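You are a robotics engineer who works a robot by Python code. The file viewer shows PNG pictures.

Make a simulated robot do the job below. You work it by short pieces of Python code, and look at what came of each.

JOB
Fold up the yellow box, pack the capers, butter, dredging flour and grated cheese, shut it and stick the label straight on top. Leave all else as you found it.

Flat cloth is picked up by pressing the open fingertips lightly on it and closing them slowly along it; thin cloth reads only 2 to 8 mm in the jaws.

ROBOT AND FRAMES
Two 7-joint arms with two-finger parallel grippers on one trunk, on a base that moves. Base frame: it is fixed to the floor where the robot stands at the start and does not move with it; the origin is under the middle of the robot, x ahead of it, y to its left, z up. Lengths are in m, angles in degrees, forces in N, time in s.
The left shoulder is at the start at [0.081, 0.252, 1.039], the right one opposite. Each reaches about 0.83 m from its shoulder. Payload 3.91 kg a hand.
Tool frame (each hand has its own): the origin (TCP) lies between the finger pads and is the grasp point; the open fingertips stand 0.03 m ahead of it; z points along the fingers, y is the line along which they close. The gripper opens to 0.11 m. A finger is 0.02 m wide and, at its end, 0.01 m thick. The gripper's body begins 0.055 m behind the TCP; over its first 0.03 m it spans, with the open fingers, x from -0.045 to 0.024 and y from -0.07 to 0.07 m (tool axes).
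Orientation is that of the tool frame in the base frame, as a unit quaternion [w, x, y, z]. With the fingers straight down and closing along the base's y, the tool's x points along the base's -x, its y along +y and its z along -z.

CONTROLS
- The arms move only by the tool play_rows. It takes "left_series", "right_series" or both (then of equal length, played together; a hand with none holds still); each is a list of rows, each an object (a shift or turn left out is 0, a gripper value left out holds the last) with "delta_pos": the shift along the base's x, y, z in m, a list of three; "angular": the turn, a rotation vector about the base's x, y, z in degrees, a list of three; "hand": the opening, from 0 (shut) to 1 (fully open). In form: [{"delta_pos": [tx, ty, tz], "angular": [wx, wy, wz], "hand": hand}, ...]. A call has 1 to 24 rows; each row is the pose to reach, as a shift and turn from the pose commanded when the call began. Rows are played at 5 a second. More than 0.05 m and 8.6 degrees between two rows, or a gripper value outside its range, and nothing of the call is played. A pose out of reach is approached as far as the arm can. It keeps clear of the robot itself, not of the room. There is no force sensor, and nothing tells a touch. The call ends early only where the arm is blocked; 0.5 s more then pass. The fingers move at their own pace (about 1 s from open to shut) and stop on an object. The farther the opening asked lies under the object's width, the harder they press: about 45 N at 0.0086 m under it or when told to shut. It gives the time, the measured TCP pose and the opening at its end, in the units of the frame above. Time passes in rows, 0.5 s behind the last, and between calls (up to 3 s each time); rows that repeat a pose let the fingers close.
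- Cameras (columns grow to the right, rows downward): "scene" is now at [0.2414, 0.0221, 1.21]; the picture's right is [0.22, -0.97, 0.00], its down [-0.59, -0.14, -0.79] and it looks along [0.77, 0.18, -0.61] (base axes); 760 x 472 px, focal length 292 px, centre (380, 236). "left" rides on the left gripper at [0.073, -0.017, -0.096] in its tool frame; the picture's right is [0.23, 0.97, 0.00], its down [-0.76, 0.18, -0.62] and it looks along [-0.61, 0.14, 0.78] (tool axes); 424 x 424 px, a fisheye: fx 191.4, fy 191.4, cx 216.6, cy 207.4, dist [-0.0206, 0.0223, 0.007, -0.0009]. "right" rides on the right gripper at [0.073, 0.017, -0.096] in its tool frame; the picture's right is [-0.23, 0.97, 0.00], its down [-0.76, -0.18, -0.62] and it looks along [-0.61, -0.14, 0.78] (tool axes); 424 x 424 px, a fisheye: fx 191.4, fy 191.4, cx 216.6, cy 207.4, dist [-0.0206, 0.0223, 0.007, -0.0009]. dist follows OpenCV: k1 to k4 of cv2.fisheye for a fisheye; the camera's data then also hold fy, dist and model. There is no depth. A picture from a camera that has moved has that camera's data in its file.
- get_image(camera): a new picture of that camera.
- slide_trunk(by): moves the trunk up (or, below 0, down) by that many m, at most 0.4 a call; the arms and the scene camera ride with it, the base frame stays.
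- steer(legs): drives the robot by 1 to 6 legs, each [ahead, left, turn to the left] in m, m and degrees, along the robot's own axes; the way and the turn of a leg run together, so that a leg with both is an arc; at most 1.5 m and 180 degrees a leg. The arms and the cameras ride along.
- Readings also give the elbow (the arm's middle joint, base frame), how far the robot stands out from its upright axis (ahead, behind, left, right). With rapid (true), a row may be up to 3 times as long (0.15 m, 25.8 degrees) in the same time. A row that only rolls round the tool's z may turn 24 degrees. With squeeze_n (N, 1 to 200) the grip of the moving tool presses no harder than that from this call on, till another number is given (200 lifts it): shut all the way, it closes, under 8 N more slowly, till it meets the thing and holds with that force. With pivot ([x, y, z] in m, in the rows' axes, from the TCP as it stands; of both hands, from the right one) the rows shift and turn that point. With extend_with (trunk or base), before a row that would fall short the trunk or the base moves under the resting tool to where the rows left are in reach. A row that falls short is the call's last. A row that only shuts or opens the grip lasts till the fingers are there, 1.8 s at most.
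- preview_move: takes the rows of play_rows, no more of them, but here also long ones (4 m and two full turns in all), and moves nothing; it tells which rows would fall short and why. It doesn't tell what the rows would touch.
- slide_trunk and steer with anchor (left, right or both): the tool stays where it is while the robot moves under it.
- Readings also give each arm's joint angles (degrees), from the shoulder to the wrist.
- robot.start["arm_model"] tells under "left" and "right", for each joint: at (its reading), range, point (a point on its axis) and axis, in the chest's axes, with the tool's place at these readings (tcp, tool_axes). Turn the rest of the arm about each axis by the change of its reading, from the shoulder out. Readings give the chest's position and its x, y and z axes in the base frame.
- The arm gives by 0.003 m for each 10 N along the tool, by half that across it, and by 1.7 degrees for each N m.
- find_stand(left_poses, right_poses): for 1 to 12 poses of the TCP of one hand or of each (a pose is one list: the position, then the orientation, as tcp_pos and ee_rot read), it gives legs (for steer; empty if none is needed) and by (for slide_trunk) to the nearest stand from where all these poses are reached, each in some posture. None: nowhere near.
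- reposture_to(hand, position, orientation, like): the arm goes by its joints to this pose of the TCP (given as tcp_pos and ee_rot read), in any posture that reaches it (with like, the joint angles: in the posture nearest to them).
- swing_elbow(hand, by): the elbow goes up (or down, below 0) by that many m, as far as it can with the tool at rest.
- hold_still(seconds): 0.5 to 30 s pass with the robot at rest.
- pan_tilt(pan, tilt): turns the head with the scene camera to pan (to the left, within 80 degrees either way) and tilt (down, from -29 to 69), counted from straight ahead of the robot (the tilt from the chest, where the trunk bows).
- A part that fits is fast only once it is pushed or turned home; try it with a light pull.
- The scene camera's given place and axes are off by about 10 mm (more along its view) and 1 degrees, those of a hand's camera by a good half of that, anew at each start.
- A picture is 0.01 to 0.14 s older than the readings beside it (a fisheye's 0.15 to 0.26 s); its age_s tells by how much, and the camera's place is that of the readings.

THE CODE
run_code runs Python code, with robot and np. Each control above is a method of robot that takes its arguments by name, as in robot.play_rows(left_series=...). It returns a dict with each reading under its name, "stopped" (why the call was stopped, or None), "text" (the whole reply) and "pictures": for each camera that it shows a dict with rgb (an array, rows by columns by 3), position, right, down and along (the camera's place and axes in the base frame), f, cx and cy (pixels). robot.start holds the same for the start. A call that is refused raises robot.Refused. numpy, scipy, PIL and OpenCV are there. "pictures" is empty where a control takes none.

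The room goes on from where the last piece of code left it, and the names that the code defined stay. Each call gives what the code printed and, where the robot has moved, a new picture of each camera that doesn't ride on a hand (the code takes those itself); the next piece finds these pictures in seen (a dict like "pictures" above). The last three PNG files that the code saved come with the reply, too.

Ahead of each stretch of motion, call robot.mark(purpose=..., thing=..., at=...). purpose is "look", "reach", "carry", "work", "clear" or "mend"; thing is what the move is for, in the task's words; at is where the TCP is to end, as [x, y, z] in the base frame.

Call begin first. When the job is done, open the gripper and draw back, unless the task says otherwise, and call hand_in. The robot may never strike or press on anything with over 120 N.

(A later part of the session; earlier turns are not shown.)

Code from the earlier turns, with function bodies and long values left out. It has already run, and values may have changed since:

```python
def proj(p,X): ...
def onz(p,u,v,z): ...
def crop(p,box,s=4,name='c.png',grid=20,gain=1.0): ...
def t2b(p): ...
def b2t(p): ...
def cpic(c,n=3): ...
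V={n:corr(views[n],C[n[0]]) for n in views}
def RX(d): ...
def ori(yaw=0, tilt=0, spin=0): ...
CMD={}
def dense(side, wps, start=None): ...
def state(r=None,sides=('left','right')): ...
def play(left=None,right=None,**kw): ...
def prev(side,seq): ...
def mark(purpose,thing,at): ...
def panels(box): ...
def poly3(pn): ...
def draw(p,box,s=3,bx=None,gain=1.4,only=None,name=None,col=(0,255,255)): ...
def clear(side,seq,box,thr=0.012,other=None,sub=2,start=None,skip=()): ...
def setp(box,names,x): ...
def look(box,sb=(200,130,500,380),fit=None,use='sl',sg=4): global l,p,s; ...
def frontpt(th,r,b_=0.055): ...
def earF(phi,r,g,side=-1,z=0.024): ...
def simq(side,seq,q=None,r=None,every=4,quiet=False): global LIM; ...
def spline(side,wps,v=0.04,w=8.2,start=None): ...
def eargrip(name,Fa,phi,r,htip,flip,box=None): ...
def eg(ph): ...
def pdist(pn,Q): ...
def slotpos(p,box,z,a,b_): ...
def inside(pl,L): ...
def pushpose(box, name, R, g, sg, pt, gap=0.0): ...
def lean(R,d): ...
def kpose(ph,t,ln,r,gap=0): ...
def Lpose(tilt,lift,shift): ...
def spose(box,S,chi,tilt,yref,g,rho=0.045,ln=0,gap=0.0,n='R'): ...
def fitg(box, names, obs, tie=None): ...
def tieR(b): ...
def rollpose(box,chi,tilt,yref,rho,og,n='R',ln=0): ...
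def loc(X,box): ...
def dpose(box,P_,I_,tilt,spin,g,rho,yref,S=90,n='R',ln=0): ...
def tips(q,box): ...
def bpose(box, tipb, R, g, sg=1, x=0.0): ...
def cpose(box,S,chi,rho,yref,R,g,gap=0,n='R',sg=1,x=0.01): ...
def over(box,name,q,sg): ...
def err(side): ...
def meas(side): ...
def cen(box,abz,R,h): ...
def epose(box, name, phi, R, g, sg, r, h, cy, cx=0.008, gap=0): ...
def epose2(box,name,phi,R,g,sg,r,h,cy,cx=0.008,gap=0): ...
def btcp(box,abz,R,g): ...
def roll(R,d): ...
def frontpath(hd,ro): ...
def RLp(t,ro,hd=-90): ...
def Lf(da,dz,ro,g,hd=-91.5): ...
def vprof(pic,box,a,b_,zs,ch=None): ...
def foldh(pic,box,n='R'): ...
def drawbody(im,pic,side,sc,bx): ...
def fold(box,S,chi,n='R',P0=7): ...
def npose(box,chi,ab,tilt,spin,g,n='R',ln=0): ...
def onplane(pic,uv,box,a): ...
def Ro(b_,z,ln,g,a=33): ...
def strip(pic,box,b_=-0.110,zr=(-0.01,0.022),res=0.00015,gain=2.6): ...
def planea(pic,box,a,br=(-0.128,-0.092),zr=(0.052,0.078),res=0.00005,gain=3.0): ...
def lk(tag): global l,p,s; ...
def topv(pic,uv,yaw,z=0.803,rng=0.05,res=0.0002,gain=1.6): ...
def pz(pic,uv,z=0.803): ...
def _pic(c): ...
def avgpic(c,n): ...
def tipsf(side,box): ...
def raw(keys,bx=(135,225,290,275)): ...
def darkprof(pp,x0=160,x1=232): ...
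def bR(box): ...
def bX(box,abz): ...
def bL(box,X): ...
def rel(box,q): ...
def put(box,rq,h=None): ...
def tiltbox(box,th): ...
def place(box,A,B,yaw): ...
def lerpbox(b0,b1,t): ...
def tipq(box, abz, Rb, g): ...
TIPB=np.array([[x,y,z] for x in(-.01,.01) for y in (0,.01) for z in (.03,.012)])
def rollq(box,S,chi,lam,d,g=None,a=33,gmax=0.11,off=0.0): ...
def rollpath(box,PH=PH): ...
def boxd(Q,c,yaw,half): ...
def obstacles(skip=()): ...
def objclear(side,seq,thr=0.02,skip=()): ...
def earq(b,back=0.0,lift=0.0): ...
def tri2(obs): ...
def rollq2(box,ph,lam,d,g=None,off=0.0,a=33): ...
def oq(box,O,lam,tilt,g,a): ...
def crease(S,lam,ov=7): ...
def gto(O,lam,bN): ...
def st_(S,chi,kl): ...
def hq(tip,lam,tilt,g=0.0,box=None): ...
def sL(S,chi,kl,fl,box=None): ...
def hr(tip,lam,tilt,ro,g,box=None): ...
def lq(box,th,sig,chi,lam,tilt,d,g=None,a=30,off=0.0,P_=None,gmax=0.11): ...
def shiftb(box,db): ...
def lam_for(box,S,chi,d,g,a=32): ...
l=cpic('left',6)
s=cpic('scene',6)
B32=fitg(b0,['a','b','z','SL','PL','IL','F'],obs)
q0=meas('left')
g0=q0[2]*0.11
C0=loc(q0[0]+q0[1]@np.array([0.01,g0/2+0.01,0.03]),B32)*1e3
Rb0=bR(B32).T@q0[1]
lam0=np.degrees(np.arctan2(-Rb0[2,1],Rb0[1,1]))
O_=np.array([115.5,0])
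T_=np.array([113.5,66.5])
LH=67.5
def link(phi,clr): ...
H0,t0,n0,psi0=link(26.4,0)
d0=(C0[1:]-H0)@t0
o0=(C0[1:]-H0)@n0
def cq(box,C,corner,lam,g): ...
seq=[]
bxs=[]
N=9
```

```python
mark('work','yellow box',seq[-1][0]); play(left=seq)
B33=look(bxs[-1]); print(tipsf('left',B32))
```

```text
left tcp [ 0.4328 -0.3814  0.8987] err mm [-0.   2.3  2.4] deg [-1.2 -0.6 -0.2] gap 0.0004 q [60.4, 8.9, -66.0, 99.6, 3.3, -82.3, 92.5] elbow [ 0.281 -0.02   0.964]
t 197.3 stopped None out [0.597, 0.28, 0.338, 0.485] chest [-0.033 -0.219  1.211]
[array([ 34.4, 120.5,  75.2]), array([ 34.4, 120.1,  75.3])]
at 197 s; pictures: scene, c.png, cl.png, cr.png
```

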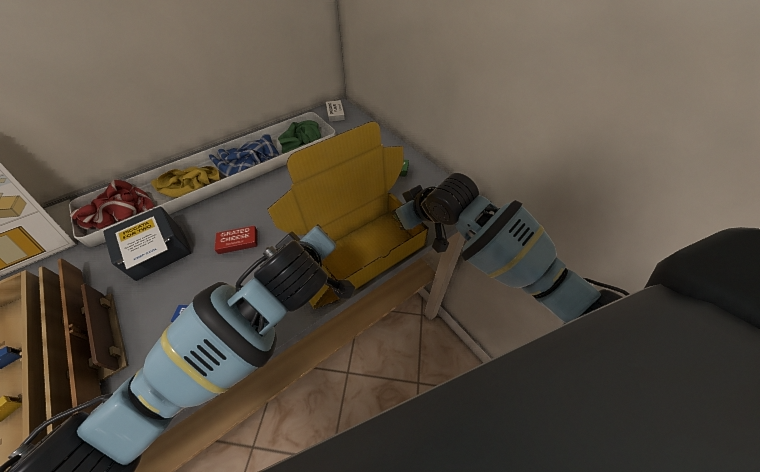

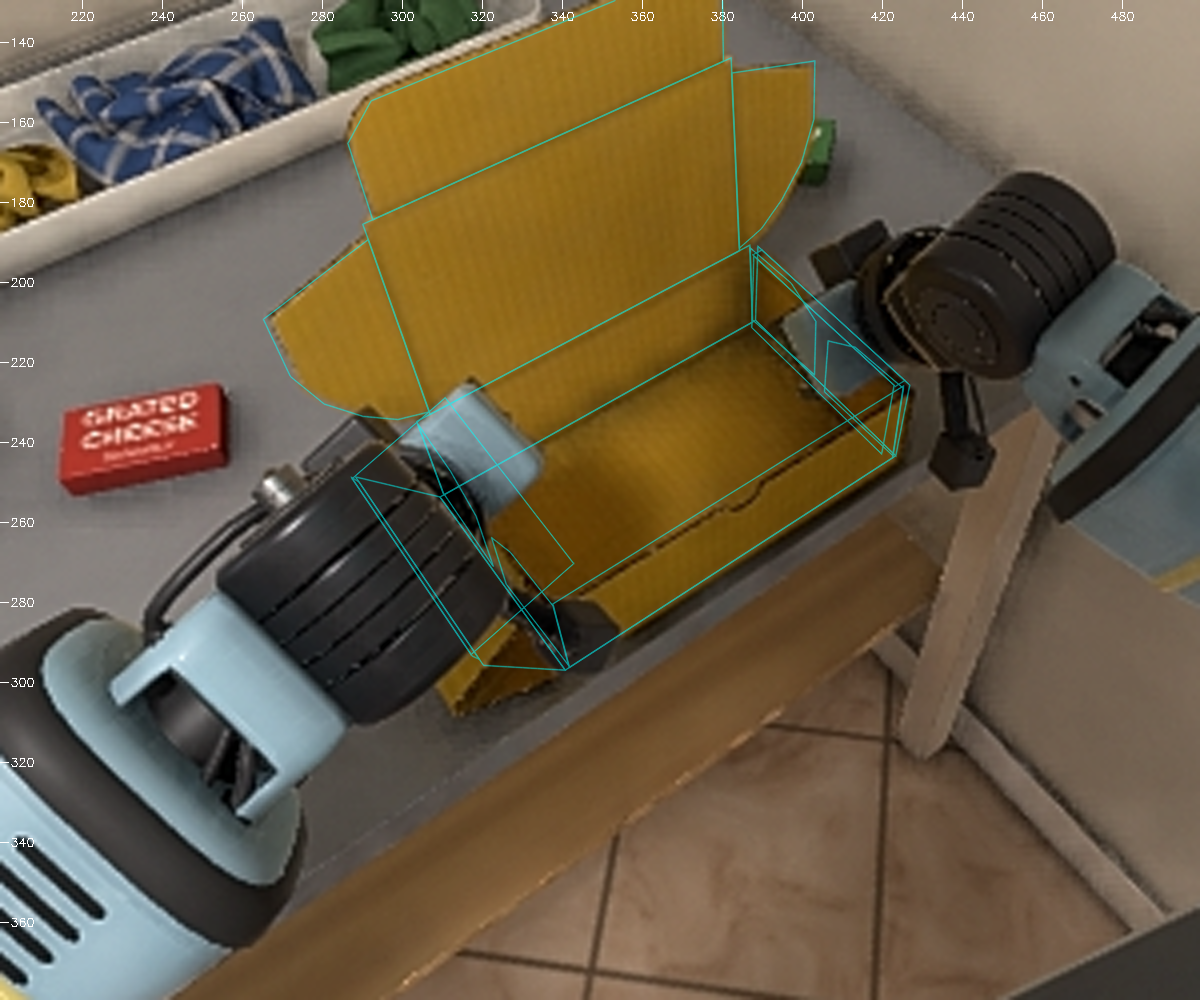

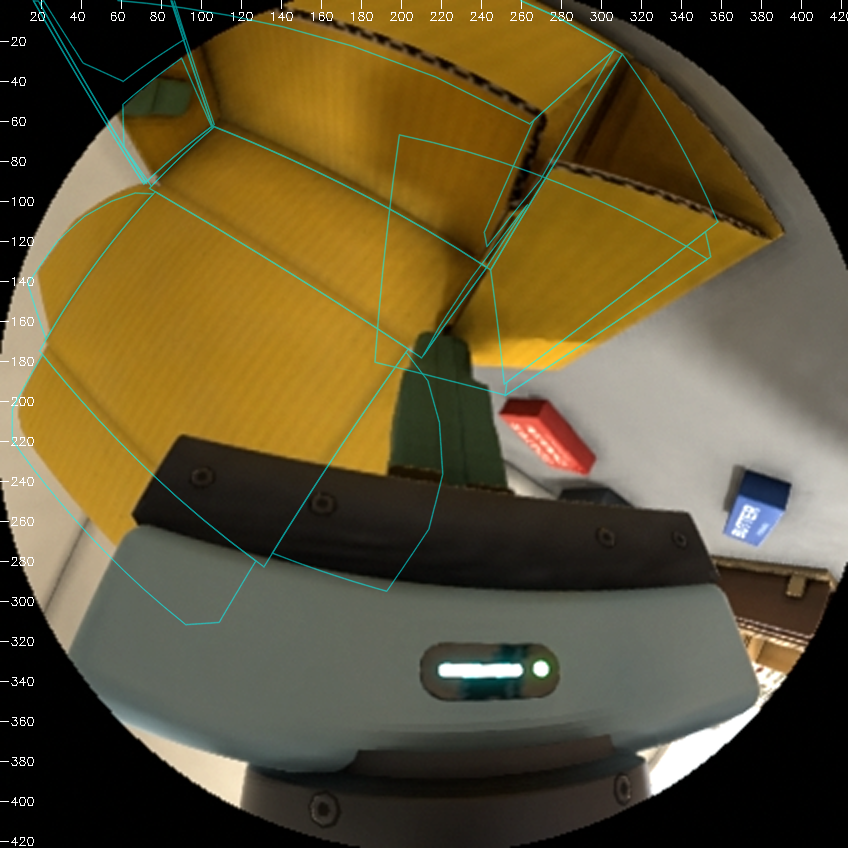

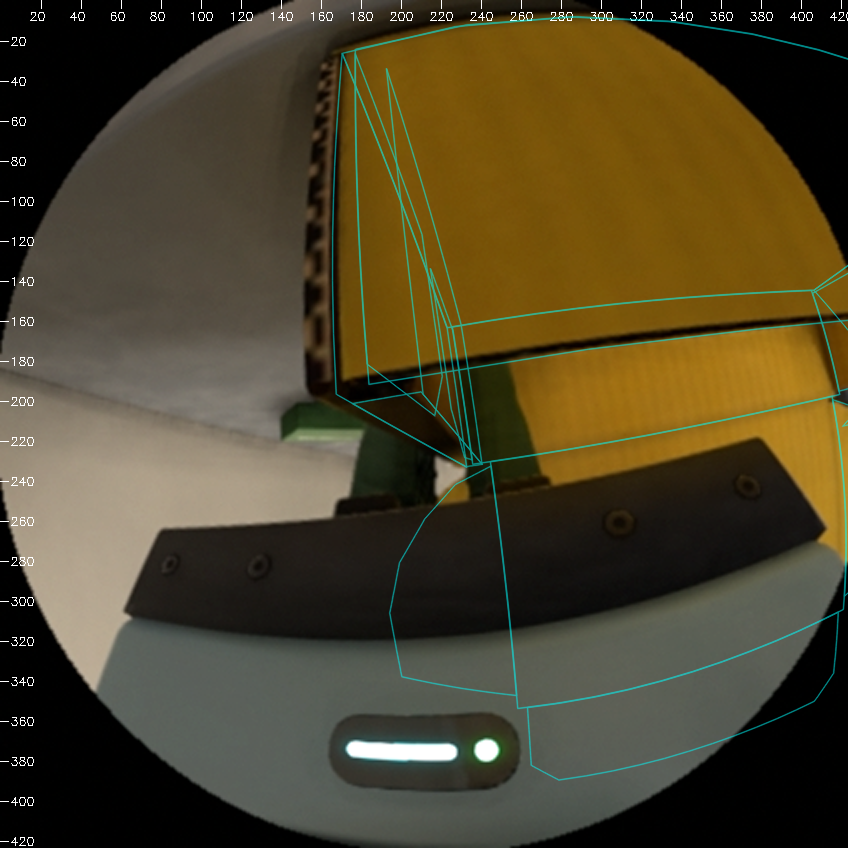

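```python
l=cpic('left',6); V['l34']=l
crop(l,(190,10,410,200),s=5,name='c.png',gain=1.8)
crop(l,(200,40,300,190),s=8,name='c2.png',gain=2.2)
crop(s,(290,250,370,320),s=10,name='c3.png',gain=2.2)
```

```text
at 197 s; pictures: c.png, c2.png, c3.png
```

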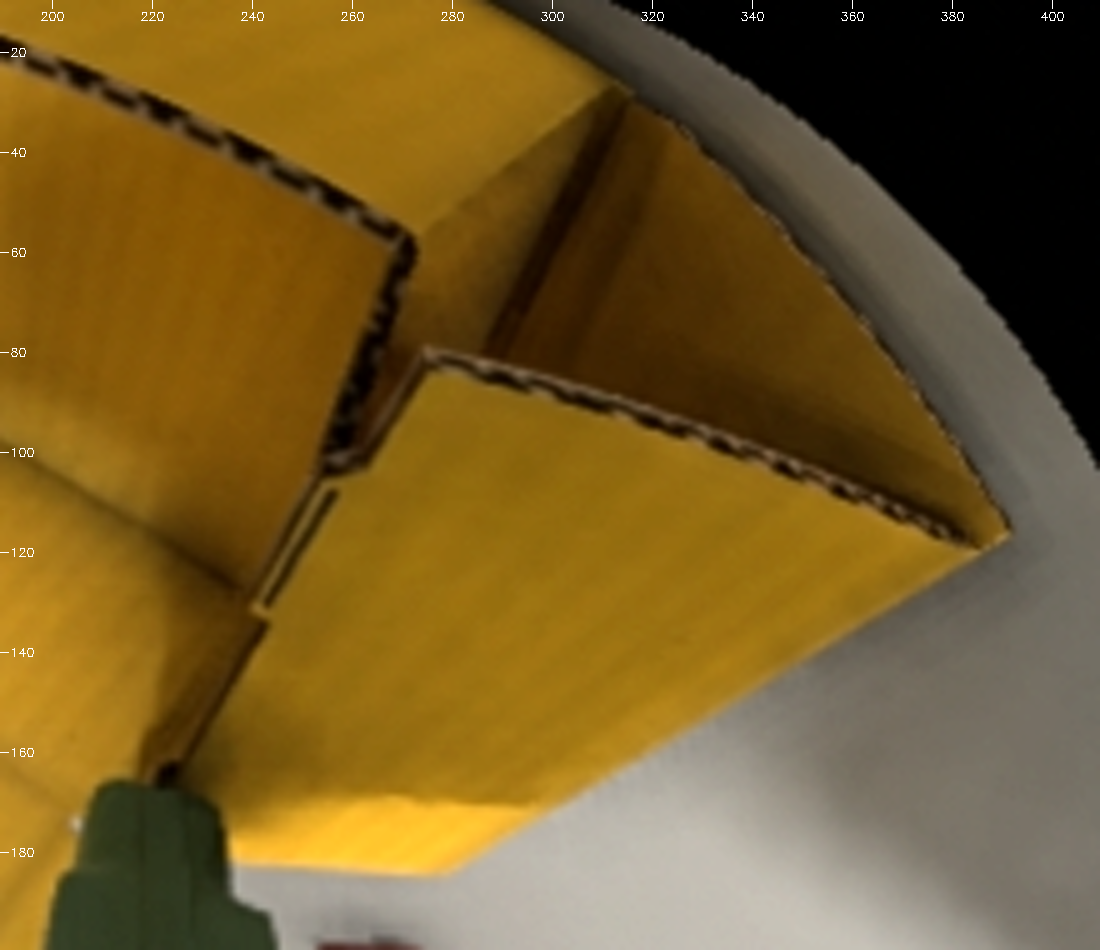

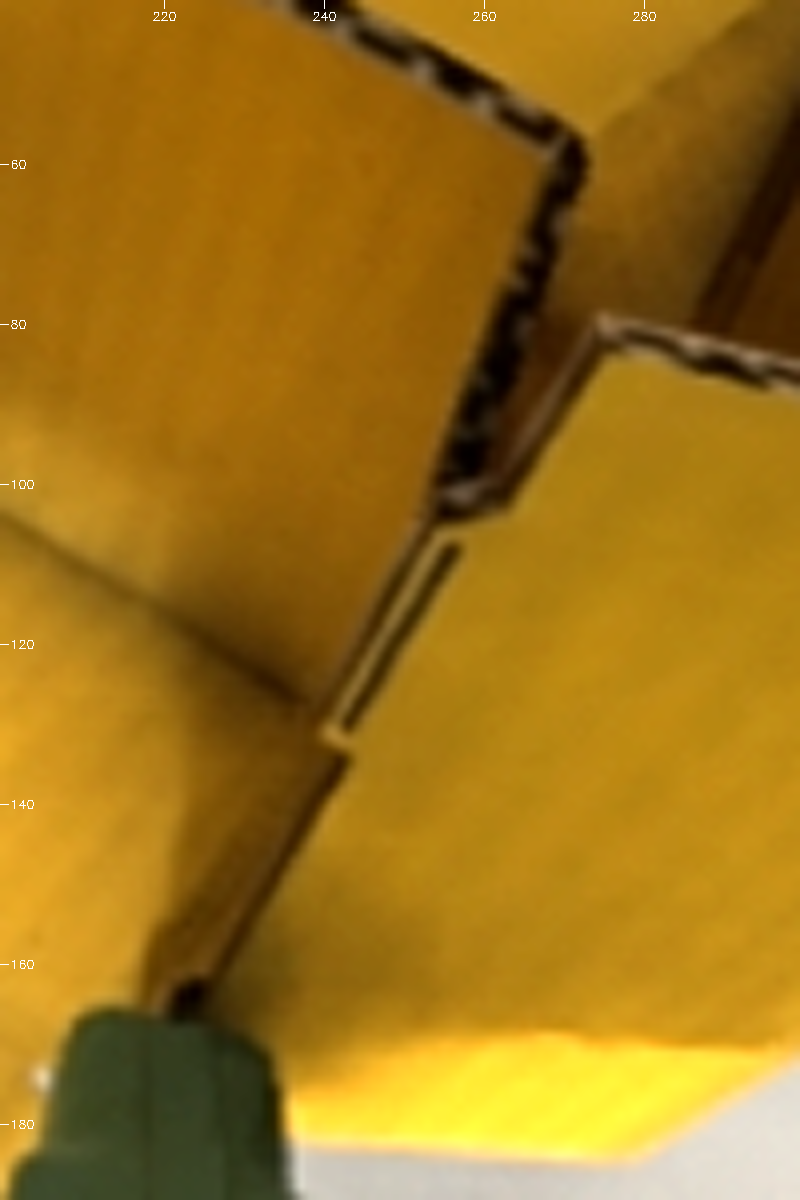

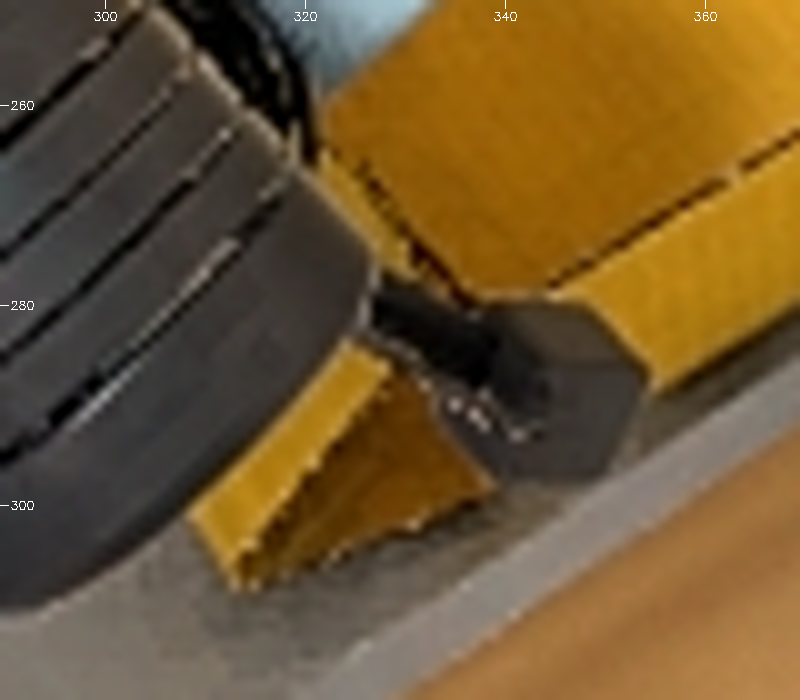

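```python
def ona(pic,uv,box,a):
    # ray of a pixel cut with the plane a=const; box mm
    P1=b2t(onz(pic,uv[0],uv[1],0.80)); C=b2t(pic['position']); x1=loc(P1,box); x0=loc(C,box); k=(a*1e-3-x0[0])/(x1[0]-x0[0]); return np.round((x0+k*(x1-x0))*1e3,1)
b0=fold(B32,27,122,'L')
for nm,uv,a in [('Ftop',(270.5,57),-70),('Fbot',(313,27),-69),('Sfar',(391.5,116.5),-68),('Istart',(385,119),-63),('Efront',(275,80),-63),('tab0',(256,102),-45),('tab1',(241,130),-25),('hingeback',(280,184),66),('Kbot',(240,130),68)]:
    print(nm,ona(l,uv,B32,a))
for k in ('F','SL','PL','IL'): print(k,np.round([loc(x,B32)*1e3 for x in poly3(panels(b0)[k])]).tolist())
print(loc(b2t(l['position']),B32)*1e3)
draw(l,b0,s=5,bx=(190,10,410,200),name='c.png',gain=1.8)
draw(s,b0,s=8,bx=(280,220,400,320),name='c2.png',gain=1.8)
```

```text
Ftop [-70.  114.7  66.8]
Fbot [-69.  117.1   1.7]
Sfar [-68.  178.4  26.8]
Istart [-63.  178.7  24.6]
Efront [-63.  120.2  68. ]
tab0 [-45.  117.7  65.3]
tab1 [-25.  118.2  68.6]
hingeback [ 66.  176.5  27.8]
Kbot [ 68.  108.6  -1.5]
F [[-68.0, 113.0, 0.0], [-66.0, 113.0, 65.0], [-66.0, -113.0, 65.0], [-68.0, -113.0, 0.0]]
SL [[68.0, 116.0, 0.0], [68.0, 174.0, 30.0], [-68.0, 174.0, 30.0], [-68.0, 116.0, 0.0]]
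PL [[64.0, 174.0, 30.0], [64.0, 179.0, 35.0], [-64.0, 179.0, 35.0], [-64.0, 174.0, 30.0]]
IL [[63.0, 179.0, 35.0], [63.0, 124.0, 68.0], [-63.0, 124.0, 68.0], [-63.0, 179.0, 35.0]]
[-105.6367  125.7681  130.0676]
at 197 s; pictures: c.png, c2.png
```

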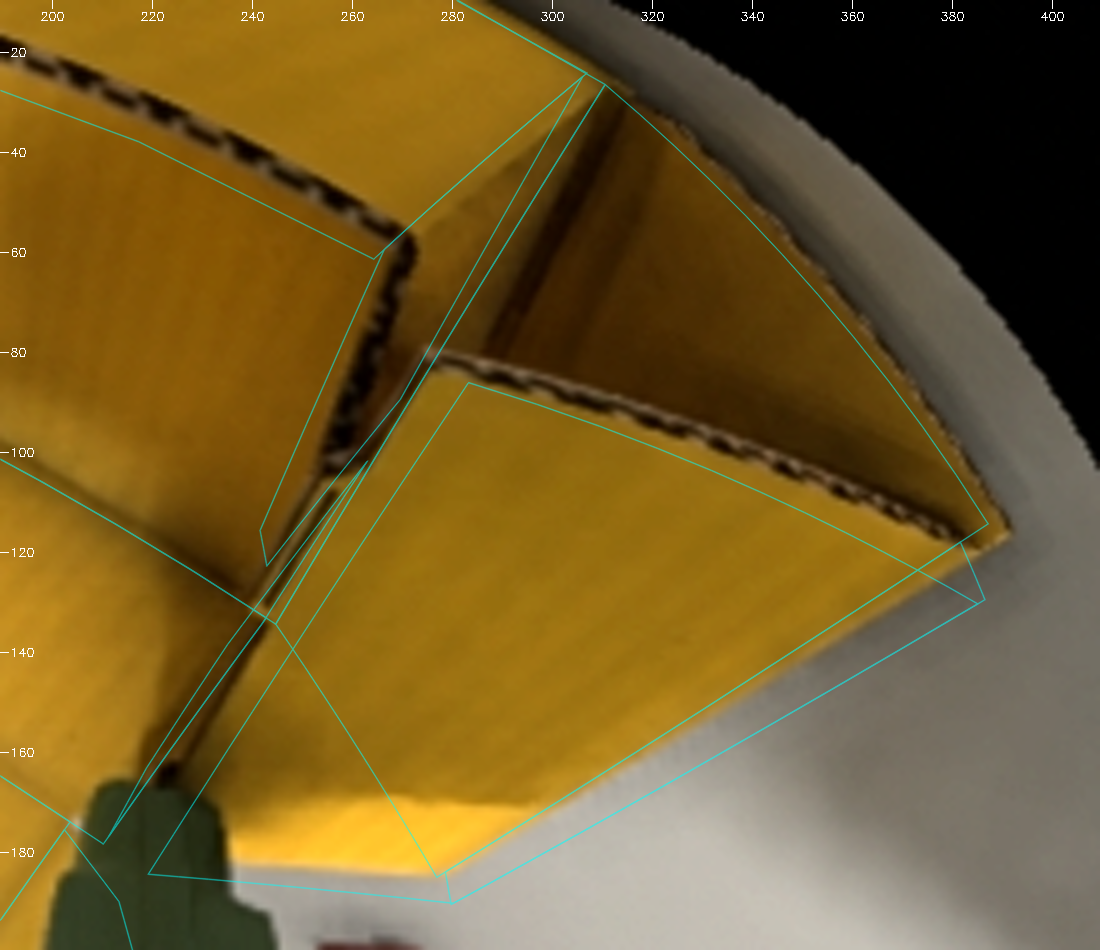

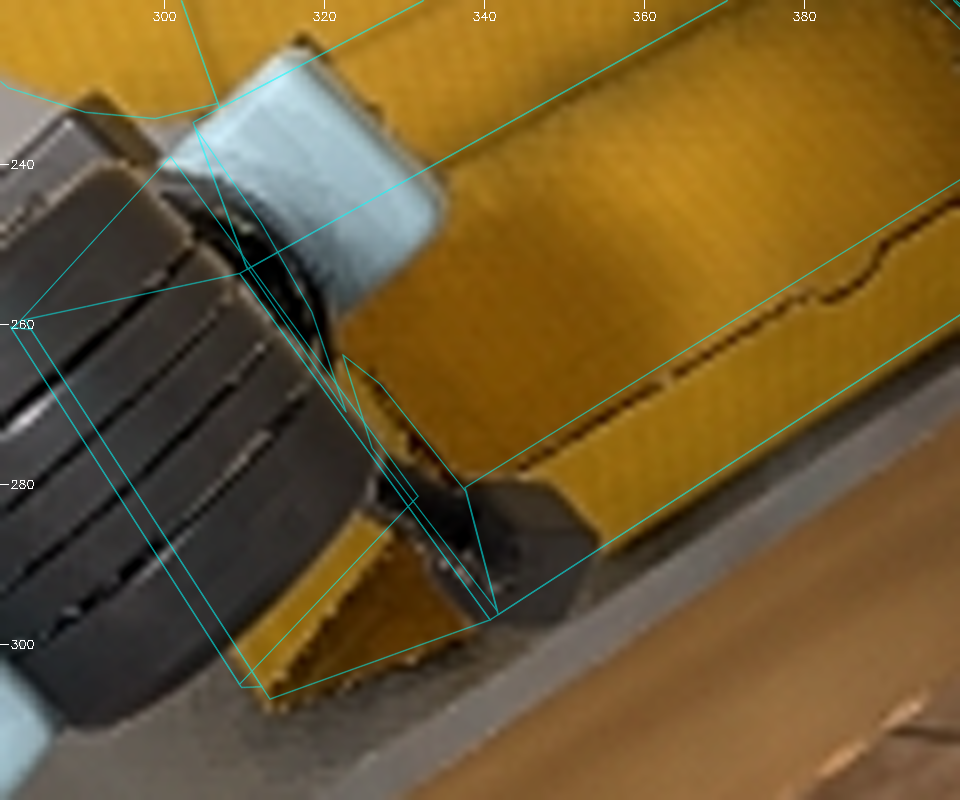

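```python
def onzb(pic,uv,box,z): return np.round(loc(b2t(onz(pic,uv[0],uv[1],box['c'][2]+z*1e-3)),box)*1e3,1)
for uv in [(270.5,58),(266,72),(261,86),(256.5,100)]: print('top',onzb(l,uv,B32,66.5))
for uv in [(311,30),(300,52),(287,77)]: print('bot',onzb(l,uv,B32,2.5))
for uv in [(315,32),(304,54),(291,78)]: print('bot2',onzb(l,uv,B32,1.5))
for uv in [(275,80),(263,102),(243,134),(226,162),(253,104),(239,129)]: print('edge',onzb(l,uv,B32,68))
print('backear top',onzb(l,(222.5,163),B32,65))
im=np.clip((l['rgb']/255.)**0.6*1.5,0,1); l2=dict(l); l2['rgb']=(im*255).astype(np.uint8)
crop(l2,(200,90,270,190),s=11,name='c.png',gain=1.0)
crop(l2,(240,15,340,115),s=10,name='c2.png',gain=1.0)
l0=V.get('l32'); print([k for k in V][-12:])
```

```text
top [-69.5 114.8  66.5]
top [-62.9 115.7  66.5]
top [-55.5 116.5  66.5]
top [-47.3 117.6  66.5]
bot [-66.9 117.1   2.5]
bot [-49.7 118.7   2.5]
bot [-26.5 120.5   2.5]
bot2 [-66.9 119.6   1.5]
bot2 [-49.7 121.4   1.5]
bot2 [-27.2 123.3   1.5]
edge [-63.  120.2  68. ]
edge [-49.8 120.6  68. ]
edge [-22.2 120.1  68. ]
edge [ 17.3 119.4  68. ]
edge [-45.4 117.3  68. ]
edge [-24.  116.9  68. ]
backear top [ 28.  117.1  65. ]
['q15_l', 'q16_r', 'q16_l', 'q17_r', 'q17_l', 'q18_r', 'q18_l', 'blk2_l', 'blk2_s', 'blk3_l', 'blk3_s', 'l34']
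at 197 s; pictures: c.png, c2.png
```

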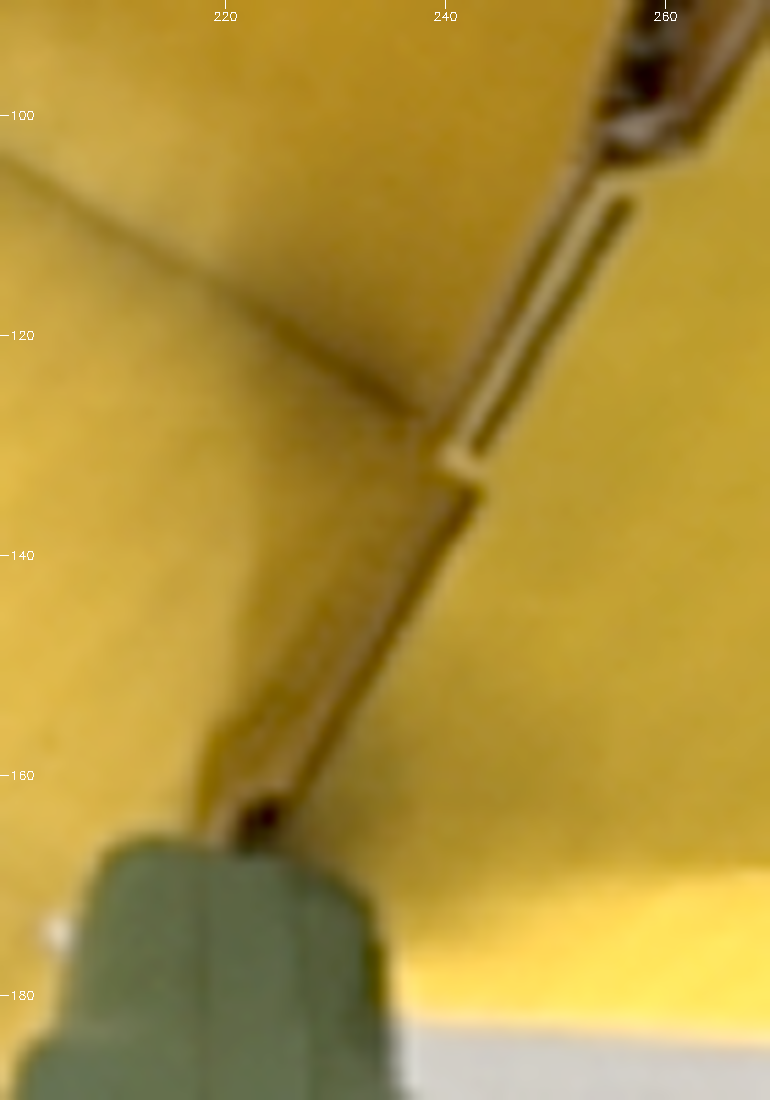

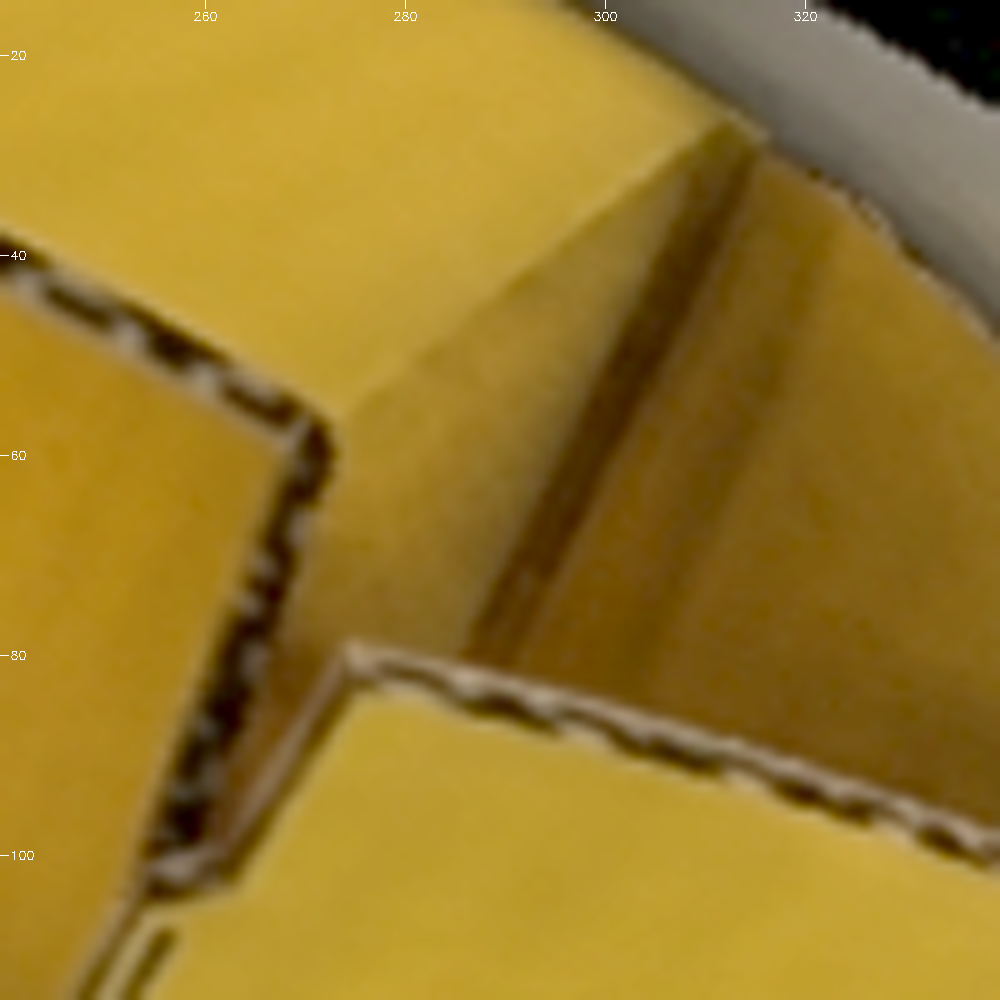

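```python
P,R,h=CMD['left']; Rb=bR(B32)
def dv(a,s_,sl): return Rb@np.array([a,s_*np.cos(np.radians(sl)),-s_*np.sin(np.radians(sl))])*1e-3
seq=dense('left',[(P+dv(-45,11,24),R,h,0.016)])
bb=setp(B32,['SL','PL','IL'],[23,115,7])
clear('left',seq,bb,0.006,other=CMD['right']); objclear('left',seq,0.02)
mark('mend','yellow box',seq[-1][0]); play(left=seq)
l=cpic('left',4); draw(l,bb,s=5,bx=(170,60,390,250),name='c.png',gain=1.8); print(tipsf('left',B32))
```

```text
0 [ 0.418 -0.38   0.895] f+:IL -1 f-:IL -1
1 [ 0.403 -0.376  0.893] f+:IL -1 f-:IL -1
2 [ 0.388 -0.373  0.892] f+:IL -1 f-:IL -1
left tcp [ 0.3896 -0.3725  0.8946] err mm [1.5 0.2 2.8] deg [-1.1 -0.6 -0. ] gap 0.0004 q [57.2, 10.1, -69.0, 106.8, -0.4, -87.2, 95.5] elbow [ 0.27  -0.011  0.95 ]
t 198.4 stopped None out [0.596, 0.28, 0.348, 0.487] chest [-0.033 -0.219  1.211]
[array([ -9. , 128.5,  71.1]), array([ -9. , 128.1,  71.2])]
at 198 s; pictures: scene, c.png
```

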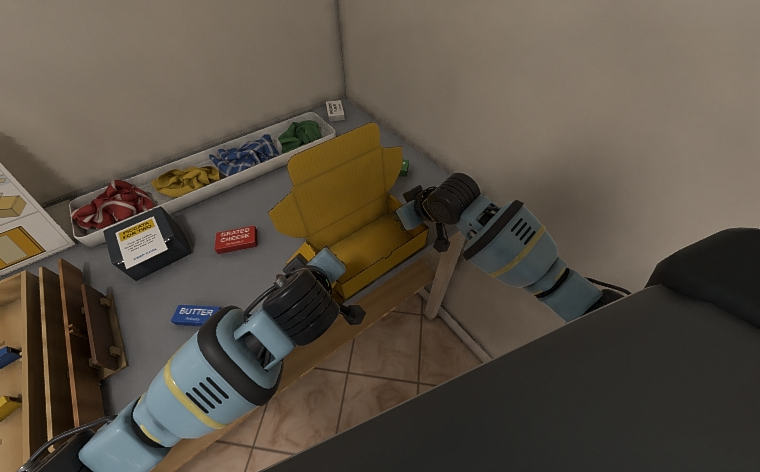

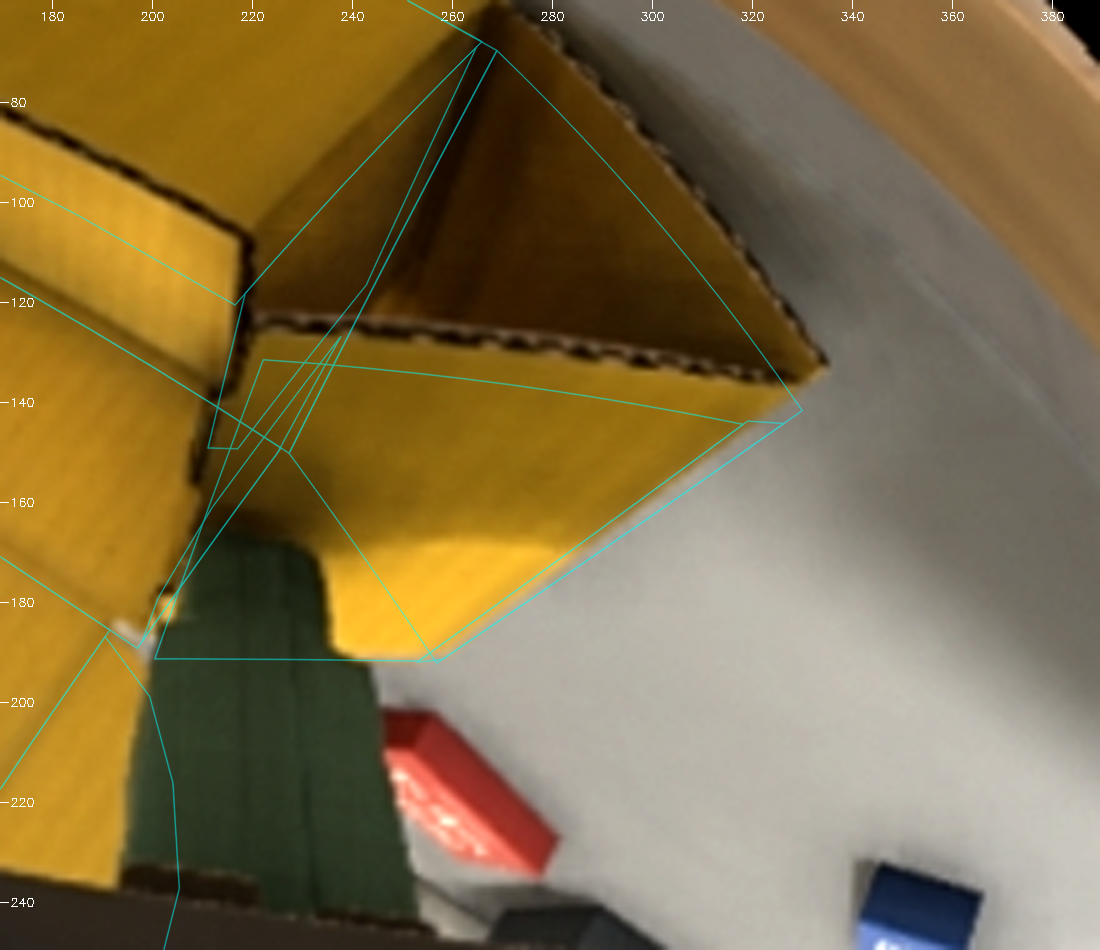

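```python
s=cpic('scene',4)
obs=[(l,'F',(0.065,-0.113,0),(219,106.5)),(l,'F',(0,-0.114,0),(268.5,60)),(l,'SL',(0.066,0.068,0),(334.5,132)),(l,'SL',(0.066,-0.066,0),(255,191)),(l,'IL',(0.064,0.063,0),(220.5,123.5)),(l,'K',(0.065,0.113,0),(197,187))]
b=setp(bb,['F'],[89])
B34=fitg(b,['x','y','yaw','SL','PL'],obs)
draw(l,B34,s=5,bx=(170,50,390,240),name='c.png',gain=1.8); draw(s,B34,s=5,bx=(250,120,450,320),name='c2.png'); print(B34['c'],tipsf('left',B34)); state()
```

```text
{'x': 0.0, 'y': 3.6, 'yaw': 1.4, 'SL': 22.5, 'PL': 114.8} res [-5.3  1.  -2.9  0.8 -0.1  0.1  7.2  0.1 -0.3  0.   2.5  2.4]
[ 0.4149 -0.5108  0.8027] [array([ -2.9, 128.8,  71.1]), array([ -3. , 128.4,  71.2])]
left tcp [ 0.3896 -0.3725  0.8946] err mm [1.5 0.2 2.8] deg [-1.1 -0.6 -0. ] gap 0.0004 q [57.2, 10.1, -69.0, 106.8, -0.4, -87.2, 95.5] elbow [ 0.27  -0.011  0.95 ]
right tcp [ 0.4191 -0.624   0.8504] err mm [-0.7  2.4 -1. ] deg [ 0.3 -0.2  0.7] gap 0.0088 q [38.5, 30.4, -22.5, 99.8, 28.0, -65.9, 10.2] elbow [-0.002 -0.651  0.938]
t 198.4 stopped None out [0.596, 0.28, 0.348, 0.487] chest [-0.033 -0.219  1.211]
at 198 s; pictures: c.png, c2.png
```

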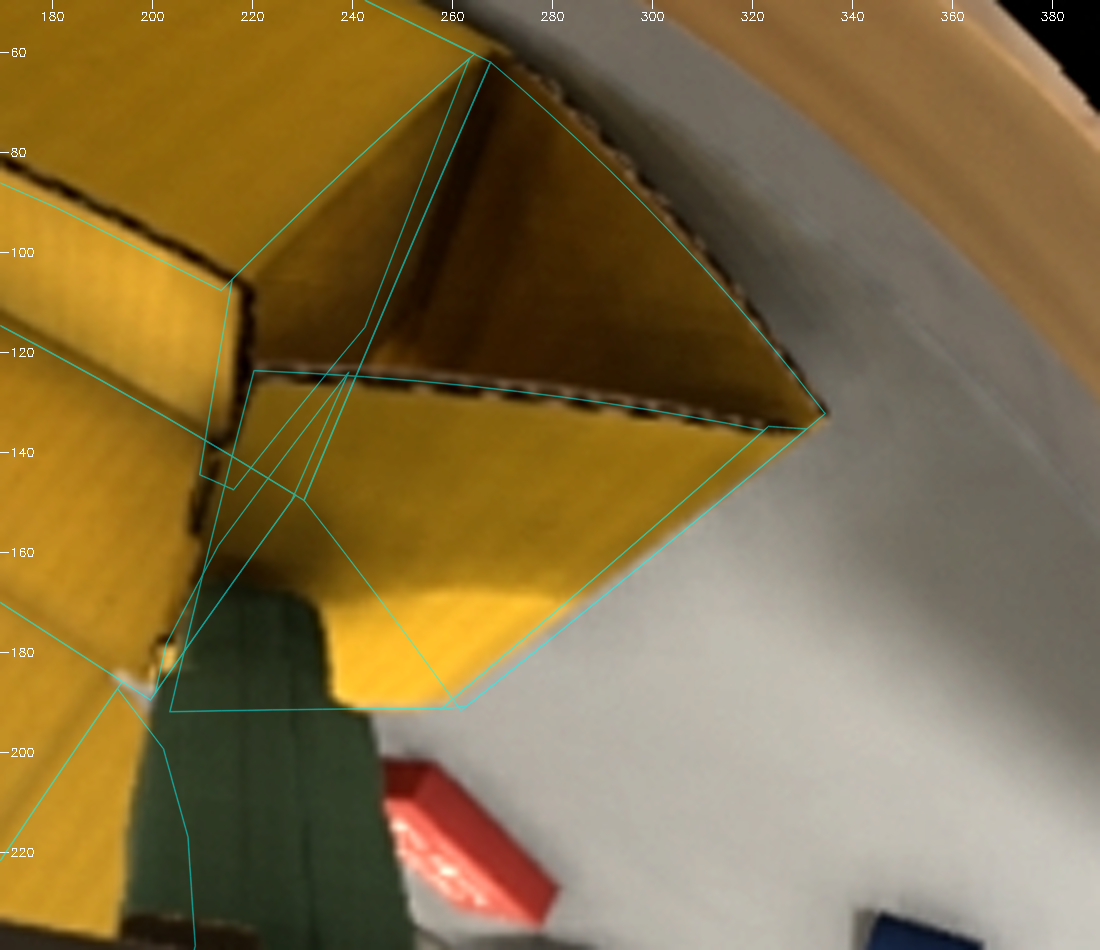

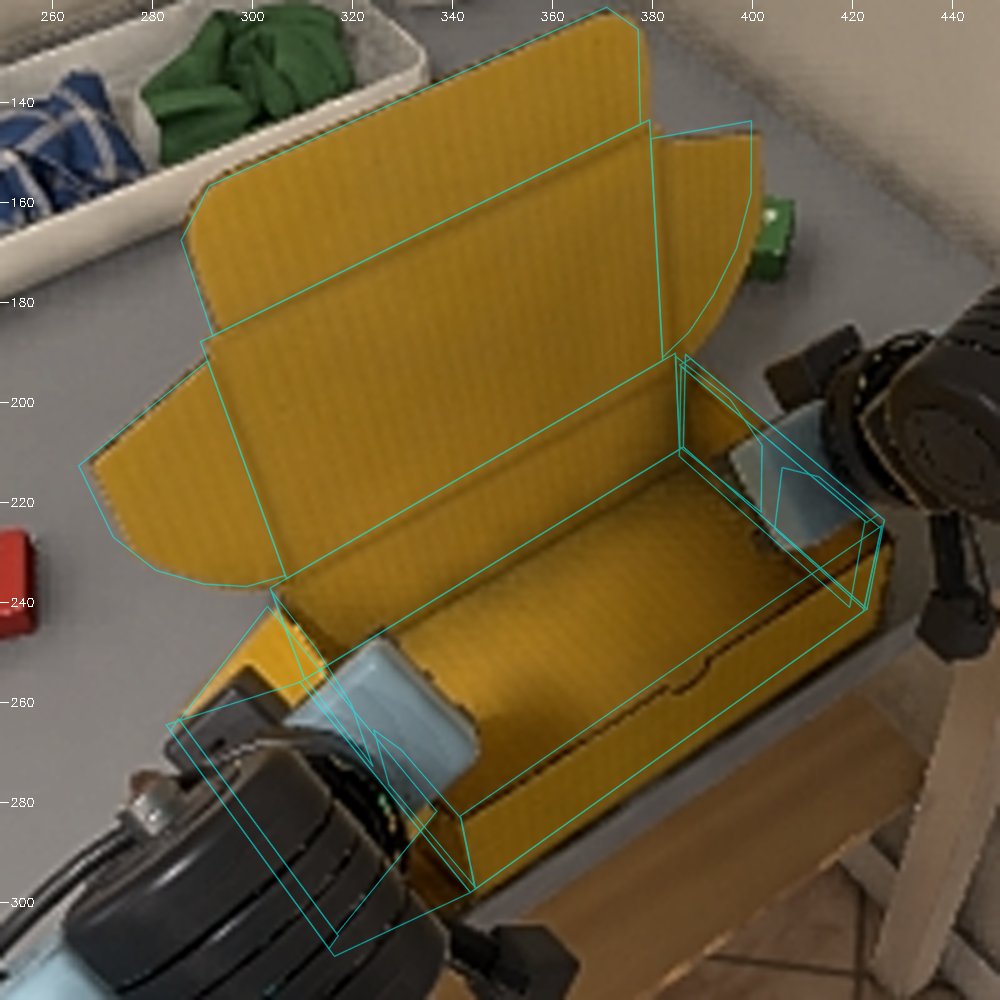

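```python
B34=fitg(b,['a','b','yaw','SL','PL'],obs)
draw(l,B34,s=5,bx=(170,50,390,240),name='c.png',gain=1.8); print(B34['c'],tipsf('left',B34))
for nm,uv,a in [('Ftop',(219,106.5),-70),('Fbot',(268.5,60),-69),('Sfar',(334.5,132),-68),('Efront',(220.5,123.5),-63),('hingeback',(255,191),66)]:
    print(nm,ona(l,uv,B34,a))
for uv in [(220.5,123.5),(215.5,138),(210,158),(208.5,166)]: print('edge',onzb(l,uv,B34,67))
for uv in [(219,108),(218,122),(216,134)]: print('ear',onzb(l,uv,B34,66))
q=meas('left')
for y in (-0.01,0,0.01): print(np.round(loc(q[0]+q[1]@np.array([0.01,y,0.03]),B34)*1e3,1), np.round(proj(l,t2b(q[0]+q[1]@np.array([0.01,y,0.03]))),1))
```

```text
{'a': 407.7, 'b': -511.8, 'yaw': -1.1, 'SL': 24.4, 'PL': 113.5} res [-1.2 -0.   0.7 -0.2  0.2  3.5  3.1 -0.8 -0.3  0.  -0.3 -0.1]
[ 0.4077 -0.5118  0.8027] [array([ -1.3, 129.7,  71.1]), array([ -1.3, 129.4,  71.2])]
Ftop [-70.  113.7  65.3]
Fbot [-69.  114.1   2.4]
Sfar [-68.  174.8  24.5]
Efront [-63.  118.3  68.7]
hingeback [ 66.  172.8  30.4]
edge [-60.6 117.7  67. ]
edge [-45.5 117.6  67. ]
edge [-18.1 118.3  67. ]
edge [ -4.2 119.2  67. ]
ear [-69.8 114.2  66. ]
ear [-59.2 115.8  66. ]
ear [-47.9 116.8  66. ]
[ -9.  117.8  69.3] [[206.1 164.8]]
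[ -8.9 126.9  65.2] [[219.1 167.5]]
[ -8.9 136.1  61.1] [[231.9 170.3]]
at 198 s; pictures: c.png
```

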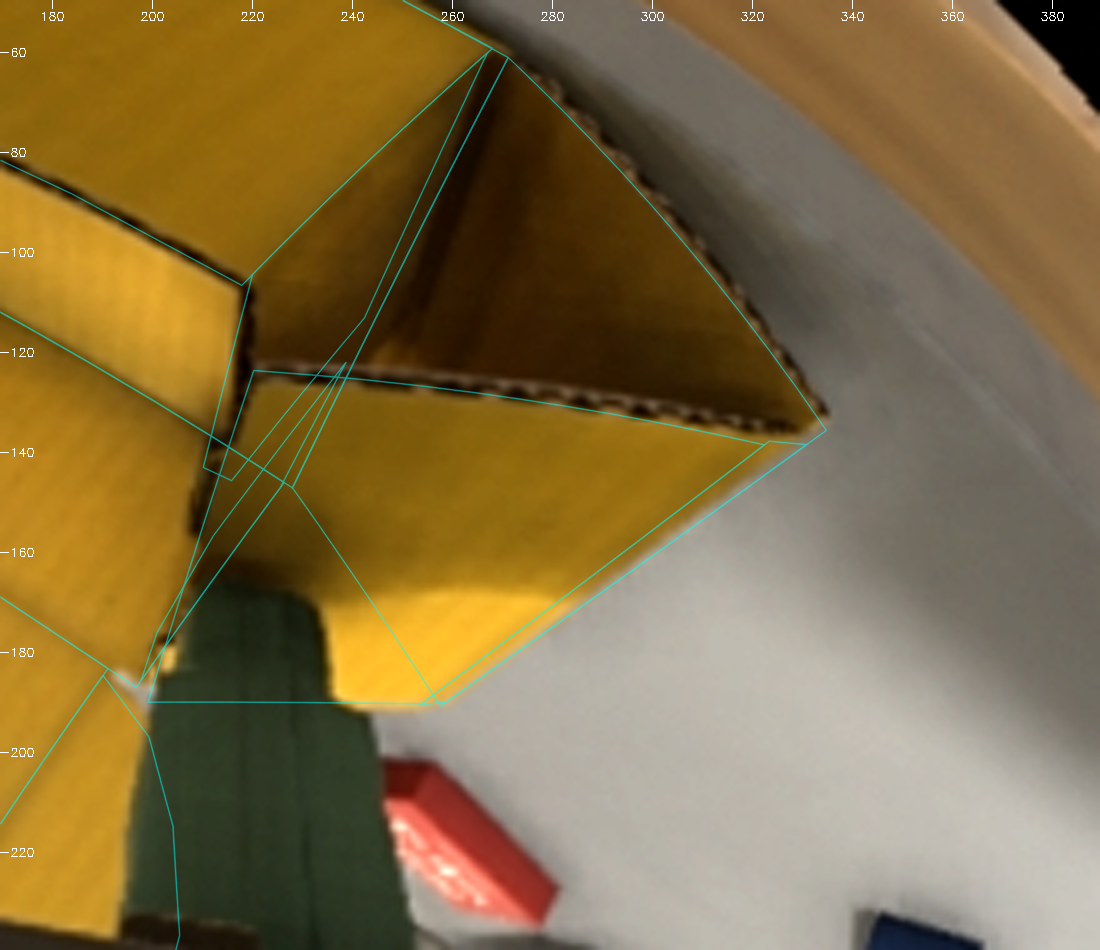

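```python
P,R,h=CMD['left']; g0=0.0004
Ci=loc(P+R@np.array([0.01,-g0/2-0.01,0.03]),B32)*1e3; print('far corner cmd',Ci)
sl=np.radians(35); seq=[]
N=9
for i in range(1,N+1):
    u=i/N; g=np.interp(i,[0,1,N],[0.002,0.006,0.064]); s_=np.interp(i,[0,1,4,N],[0,3,7,11.5]); lam=np.interp(i,[0,2,N],[23,23,31])
    C=Ci+[44*u,s_*np.cos(sl),-s_*np.sin(sl)]
    seq.append(cq(B32,C,(0.01,-g/2-0.01,0.03),lam,g)); print(i,tips(seq[-1],B32))
clear('left',seq,bb,0.008,other=CMD['right']); objclear('left',seq,0.02); prev('left',seq)
```

```text
far corner cmd [-18.3501 116.5804  66.0426]
1 [array([ -6., 136.,  64.]), array([ -6., 131.,  66.])]
2 [array([ -1., 144.,  60.]), array([ -1., 132.,  66.])]
3 [array([  4., 152.,  56.]), array([  4., 133.,  65.])]
4 [array([  9., 159.,  52.]), array([  9., 134.,  64.])]
5 [array([ 14., 166.,  47.]), array([ 14., 135.,  63.])]
6 [array([ 19., 173.,  43.]), array([ 19., 136.,  62.])]
7 [array([ 24., 180.,  38.]), array([ 24., 136.,  61.])]
8 [array([ 28., 186.,  32.]), array([ 28., 137.,  61.])]
9 [array([ 33., 193.,  27.]), array([ 33., 138.,  60.])]
0 [ 0.393 -0.368  0.889] f+:IL -1 f-:IL -1
1 [ 0.398 -0.363  0.887] f+:IL 0 f-:IL -1
2 [ 0.403 -0.359  0.884] f+:IL 2 f-:IL -1
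3 [ 0.408 -0.354  0.881] f+:IL 2 f-:IL -1
4 [ 0.413 -0.35   0.878] f+:PL 5 f+:IL 3 f-:IL -1
5 [ 0.418 -0.346  0.875] f+:SL 5 f+:PL 4 f+:IL 3 f-:IL -1
6 [ 0.423 -0.342  0.872] f+:SL 4 f+:PL 3 f+:IL 3 f-:IL -1
7 [ 0.428 -0.338  0.869] f+:SL 4 f+:PL 4 f+:IL 7 f-:IL -1
8 [ 0.433 -0.334  0.866] f-:IL -1
every row is in reach
at 198 s; pictures: scene
```

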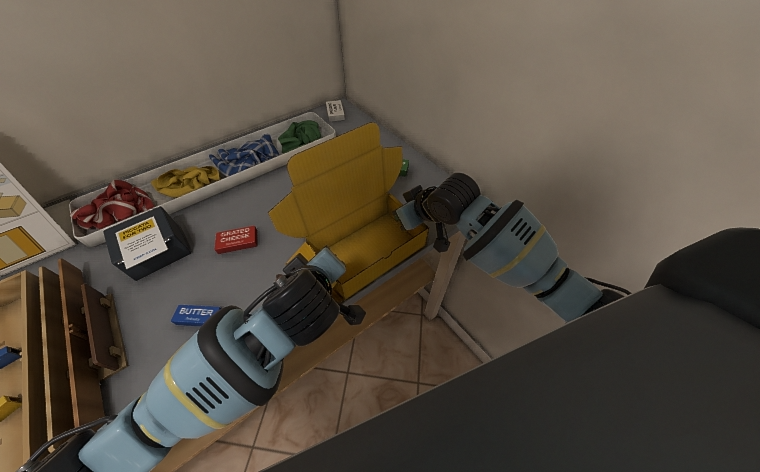

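```python
seq=[]
for i in range(1,N+1):
    u=i/N; g=np.interp(i,[0,1,N],[0.002,0.006,0.064]); s_=np.interp(i,[0,1,4,N],[0,3,7,11.5]); lam=np.interp(i,[0,1,6,7,8,9],[23,22,22,24,28,34])
    C=Ci+[44*u,s_*np.cos(sl),-s_*np.sin(sl)]
    seq.append(cq(B32,C,(0.01,-g/2-0.01,0.03),lam,g))
clear('left',seq,bb,0.008,other=CMD['right'])
mark('work','yellow box',seq[-1][0]); play(left=seq); state(sides=('right',))
l=cpic('left',4); s=cpic('scene',3); draw(l,bb,s=4,bx=(130,20,420,250),name='c.png',gain=1.8); draw(s,bb,s=5,bx=(250,120,450,320),name='c2.png'); print(tipsf('left',B32))
```

```text
0 [ 0.393 -0.368  0.889] f+:IL -1 f-:IL -1
1 [ 0.398 -0.364  0.887] f+:IL 1 f-:IL -1
2 [ 0.403 -0.359  0.885] f+:IL 2 f-:IL -1
3 [ 0.408 -0.355  0.883] f+:IL 4 f-:IL -1
4 [ 0.413 -0.351  0.881] f+:IL 6 f-:IL -1
5 [ 0.418 -0.347  0.879] f+:IL 7 f-:IL -1
6 [ 0.423 -0.343  0.876] f+:IL 8 f-:IL -1
7 [ 0.428 -0.338  0.871] f+:SL 7 f+:PL 7 f-:IL -1
8 [ 0.433 -0.334  0.863] f-:IL -1
left tcp [ 0.4318 -0.3318  0.8641] err mm [-1.2  2.1  1.1] deg [-1.2 -0.2 -0.3] gap 0.0637 q [52.4, 20.7, -64.4, 106.8, 0.6, -67.0, 99.4] elbow [0.26  0.055 0.945]
t 200.7 stopped None out [0.597, 0.28, 0.413, 0.485] chest [-0.033 -0.219  1.21 ]
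right tcp [ 0.42   -0.6245  0.8507] err mm [ 0.3  2.  -0.7] deg [ 0.1 -0.2 -0.4] gap 0.0088 q [38.5, 30.0, -22.5, 99.9, 26.7, -66.3, 11.4] elbow [-0.004 -0.651  0.938]
t 200.7 stopped None out [0.597, 0.28, 0.413, 0.485] chest [-0.033 -0.219  1.21 ]
[array([ 32.3, 192.1,  24.4]), array([ 31.9, 140. ,  61.1])]
at 201 s; pictures: scene, c.png, c2.png
```

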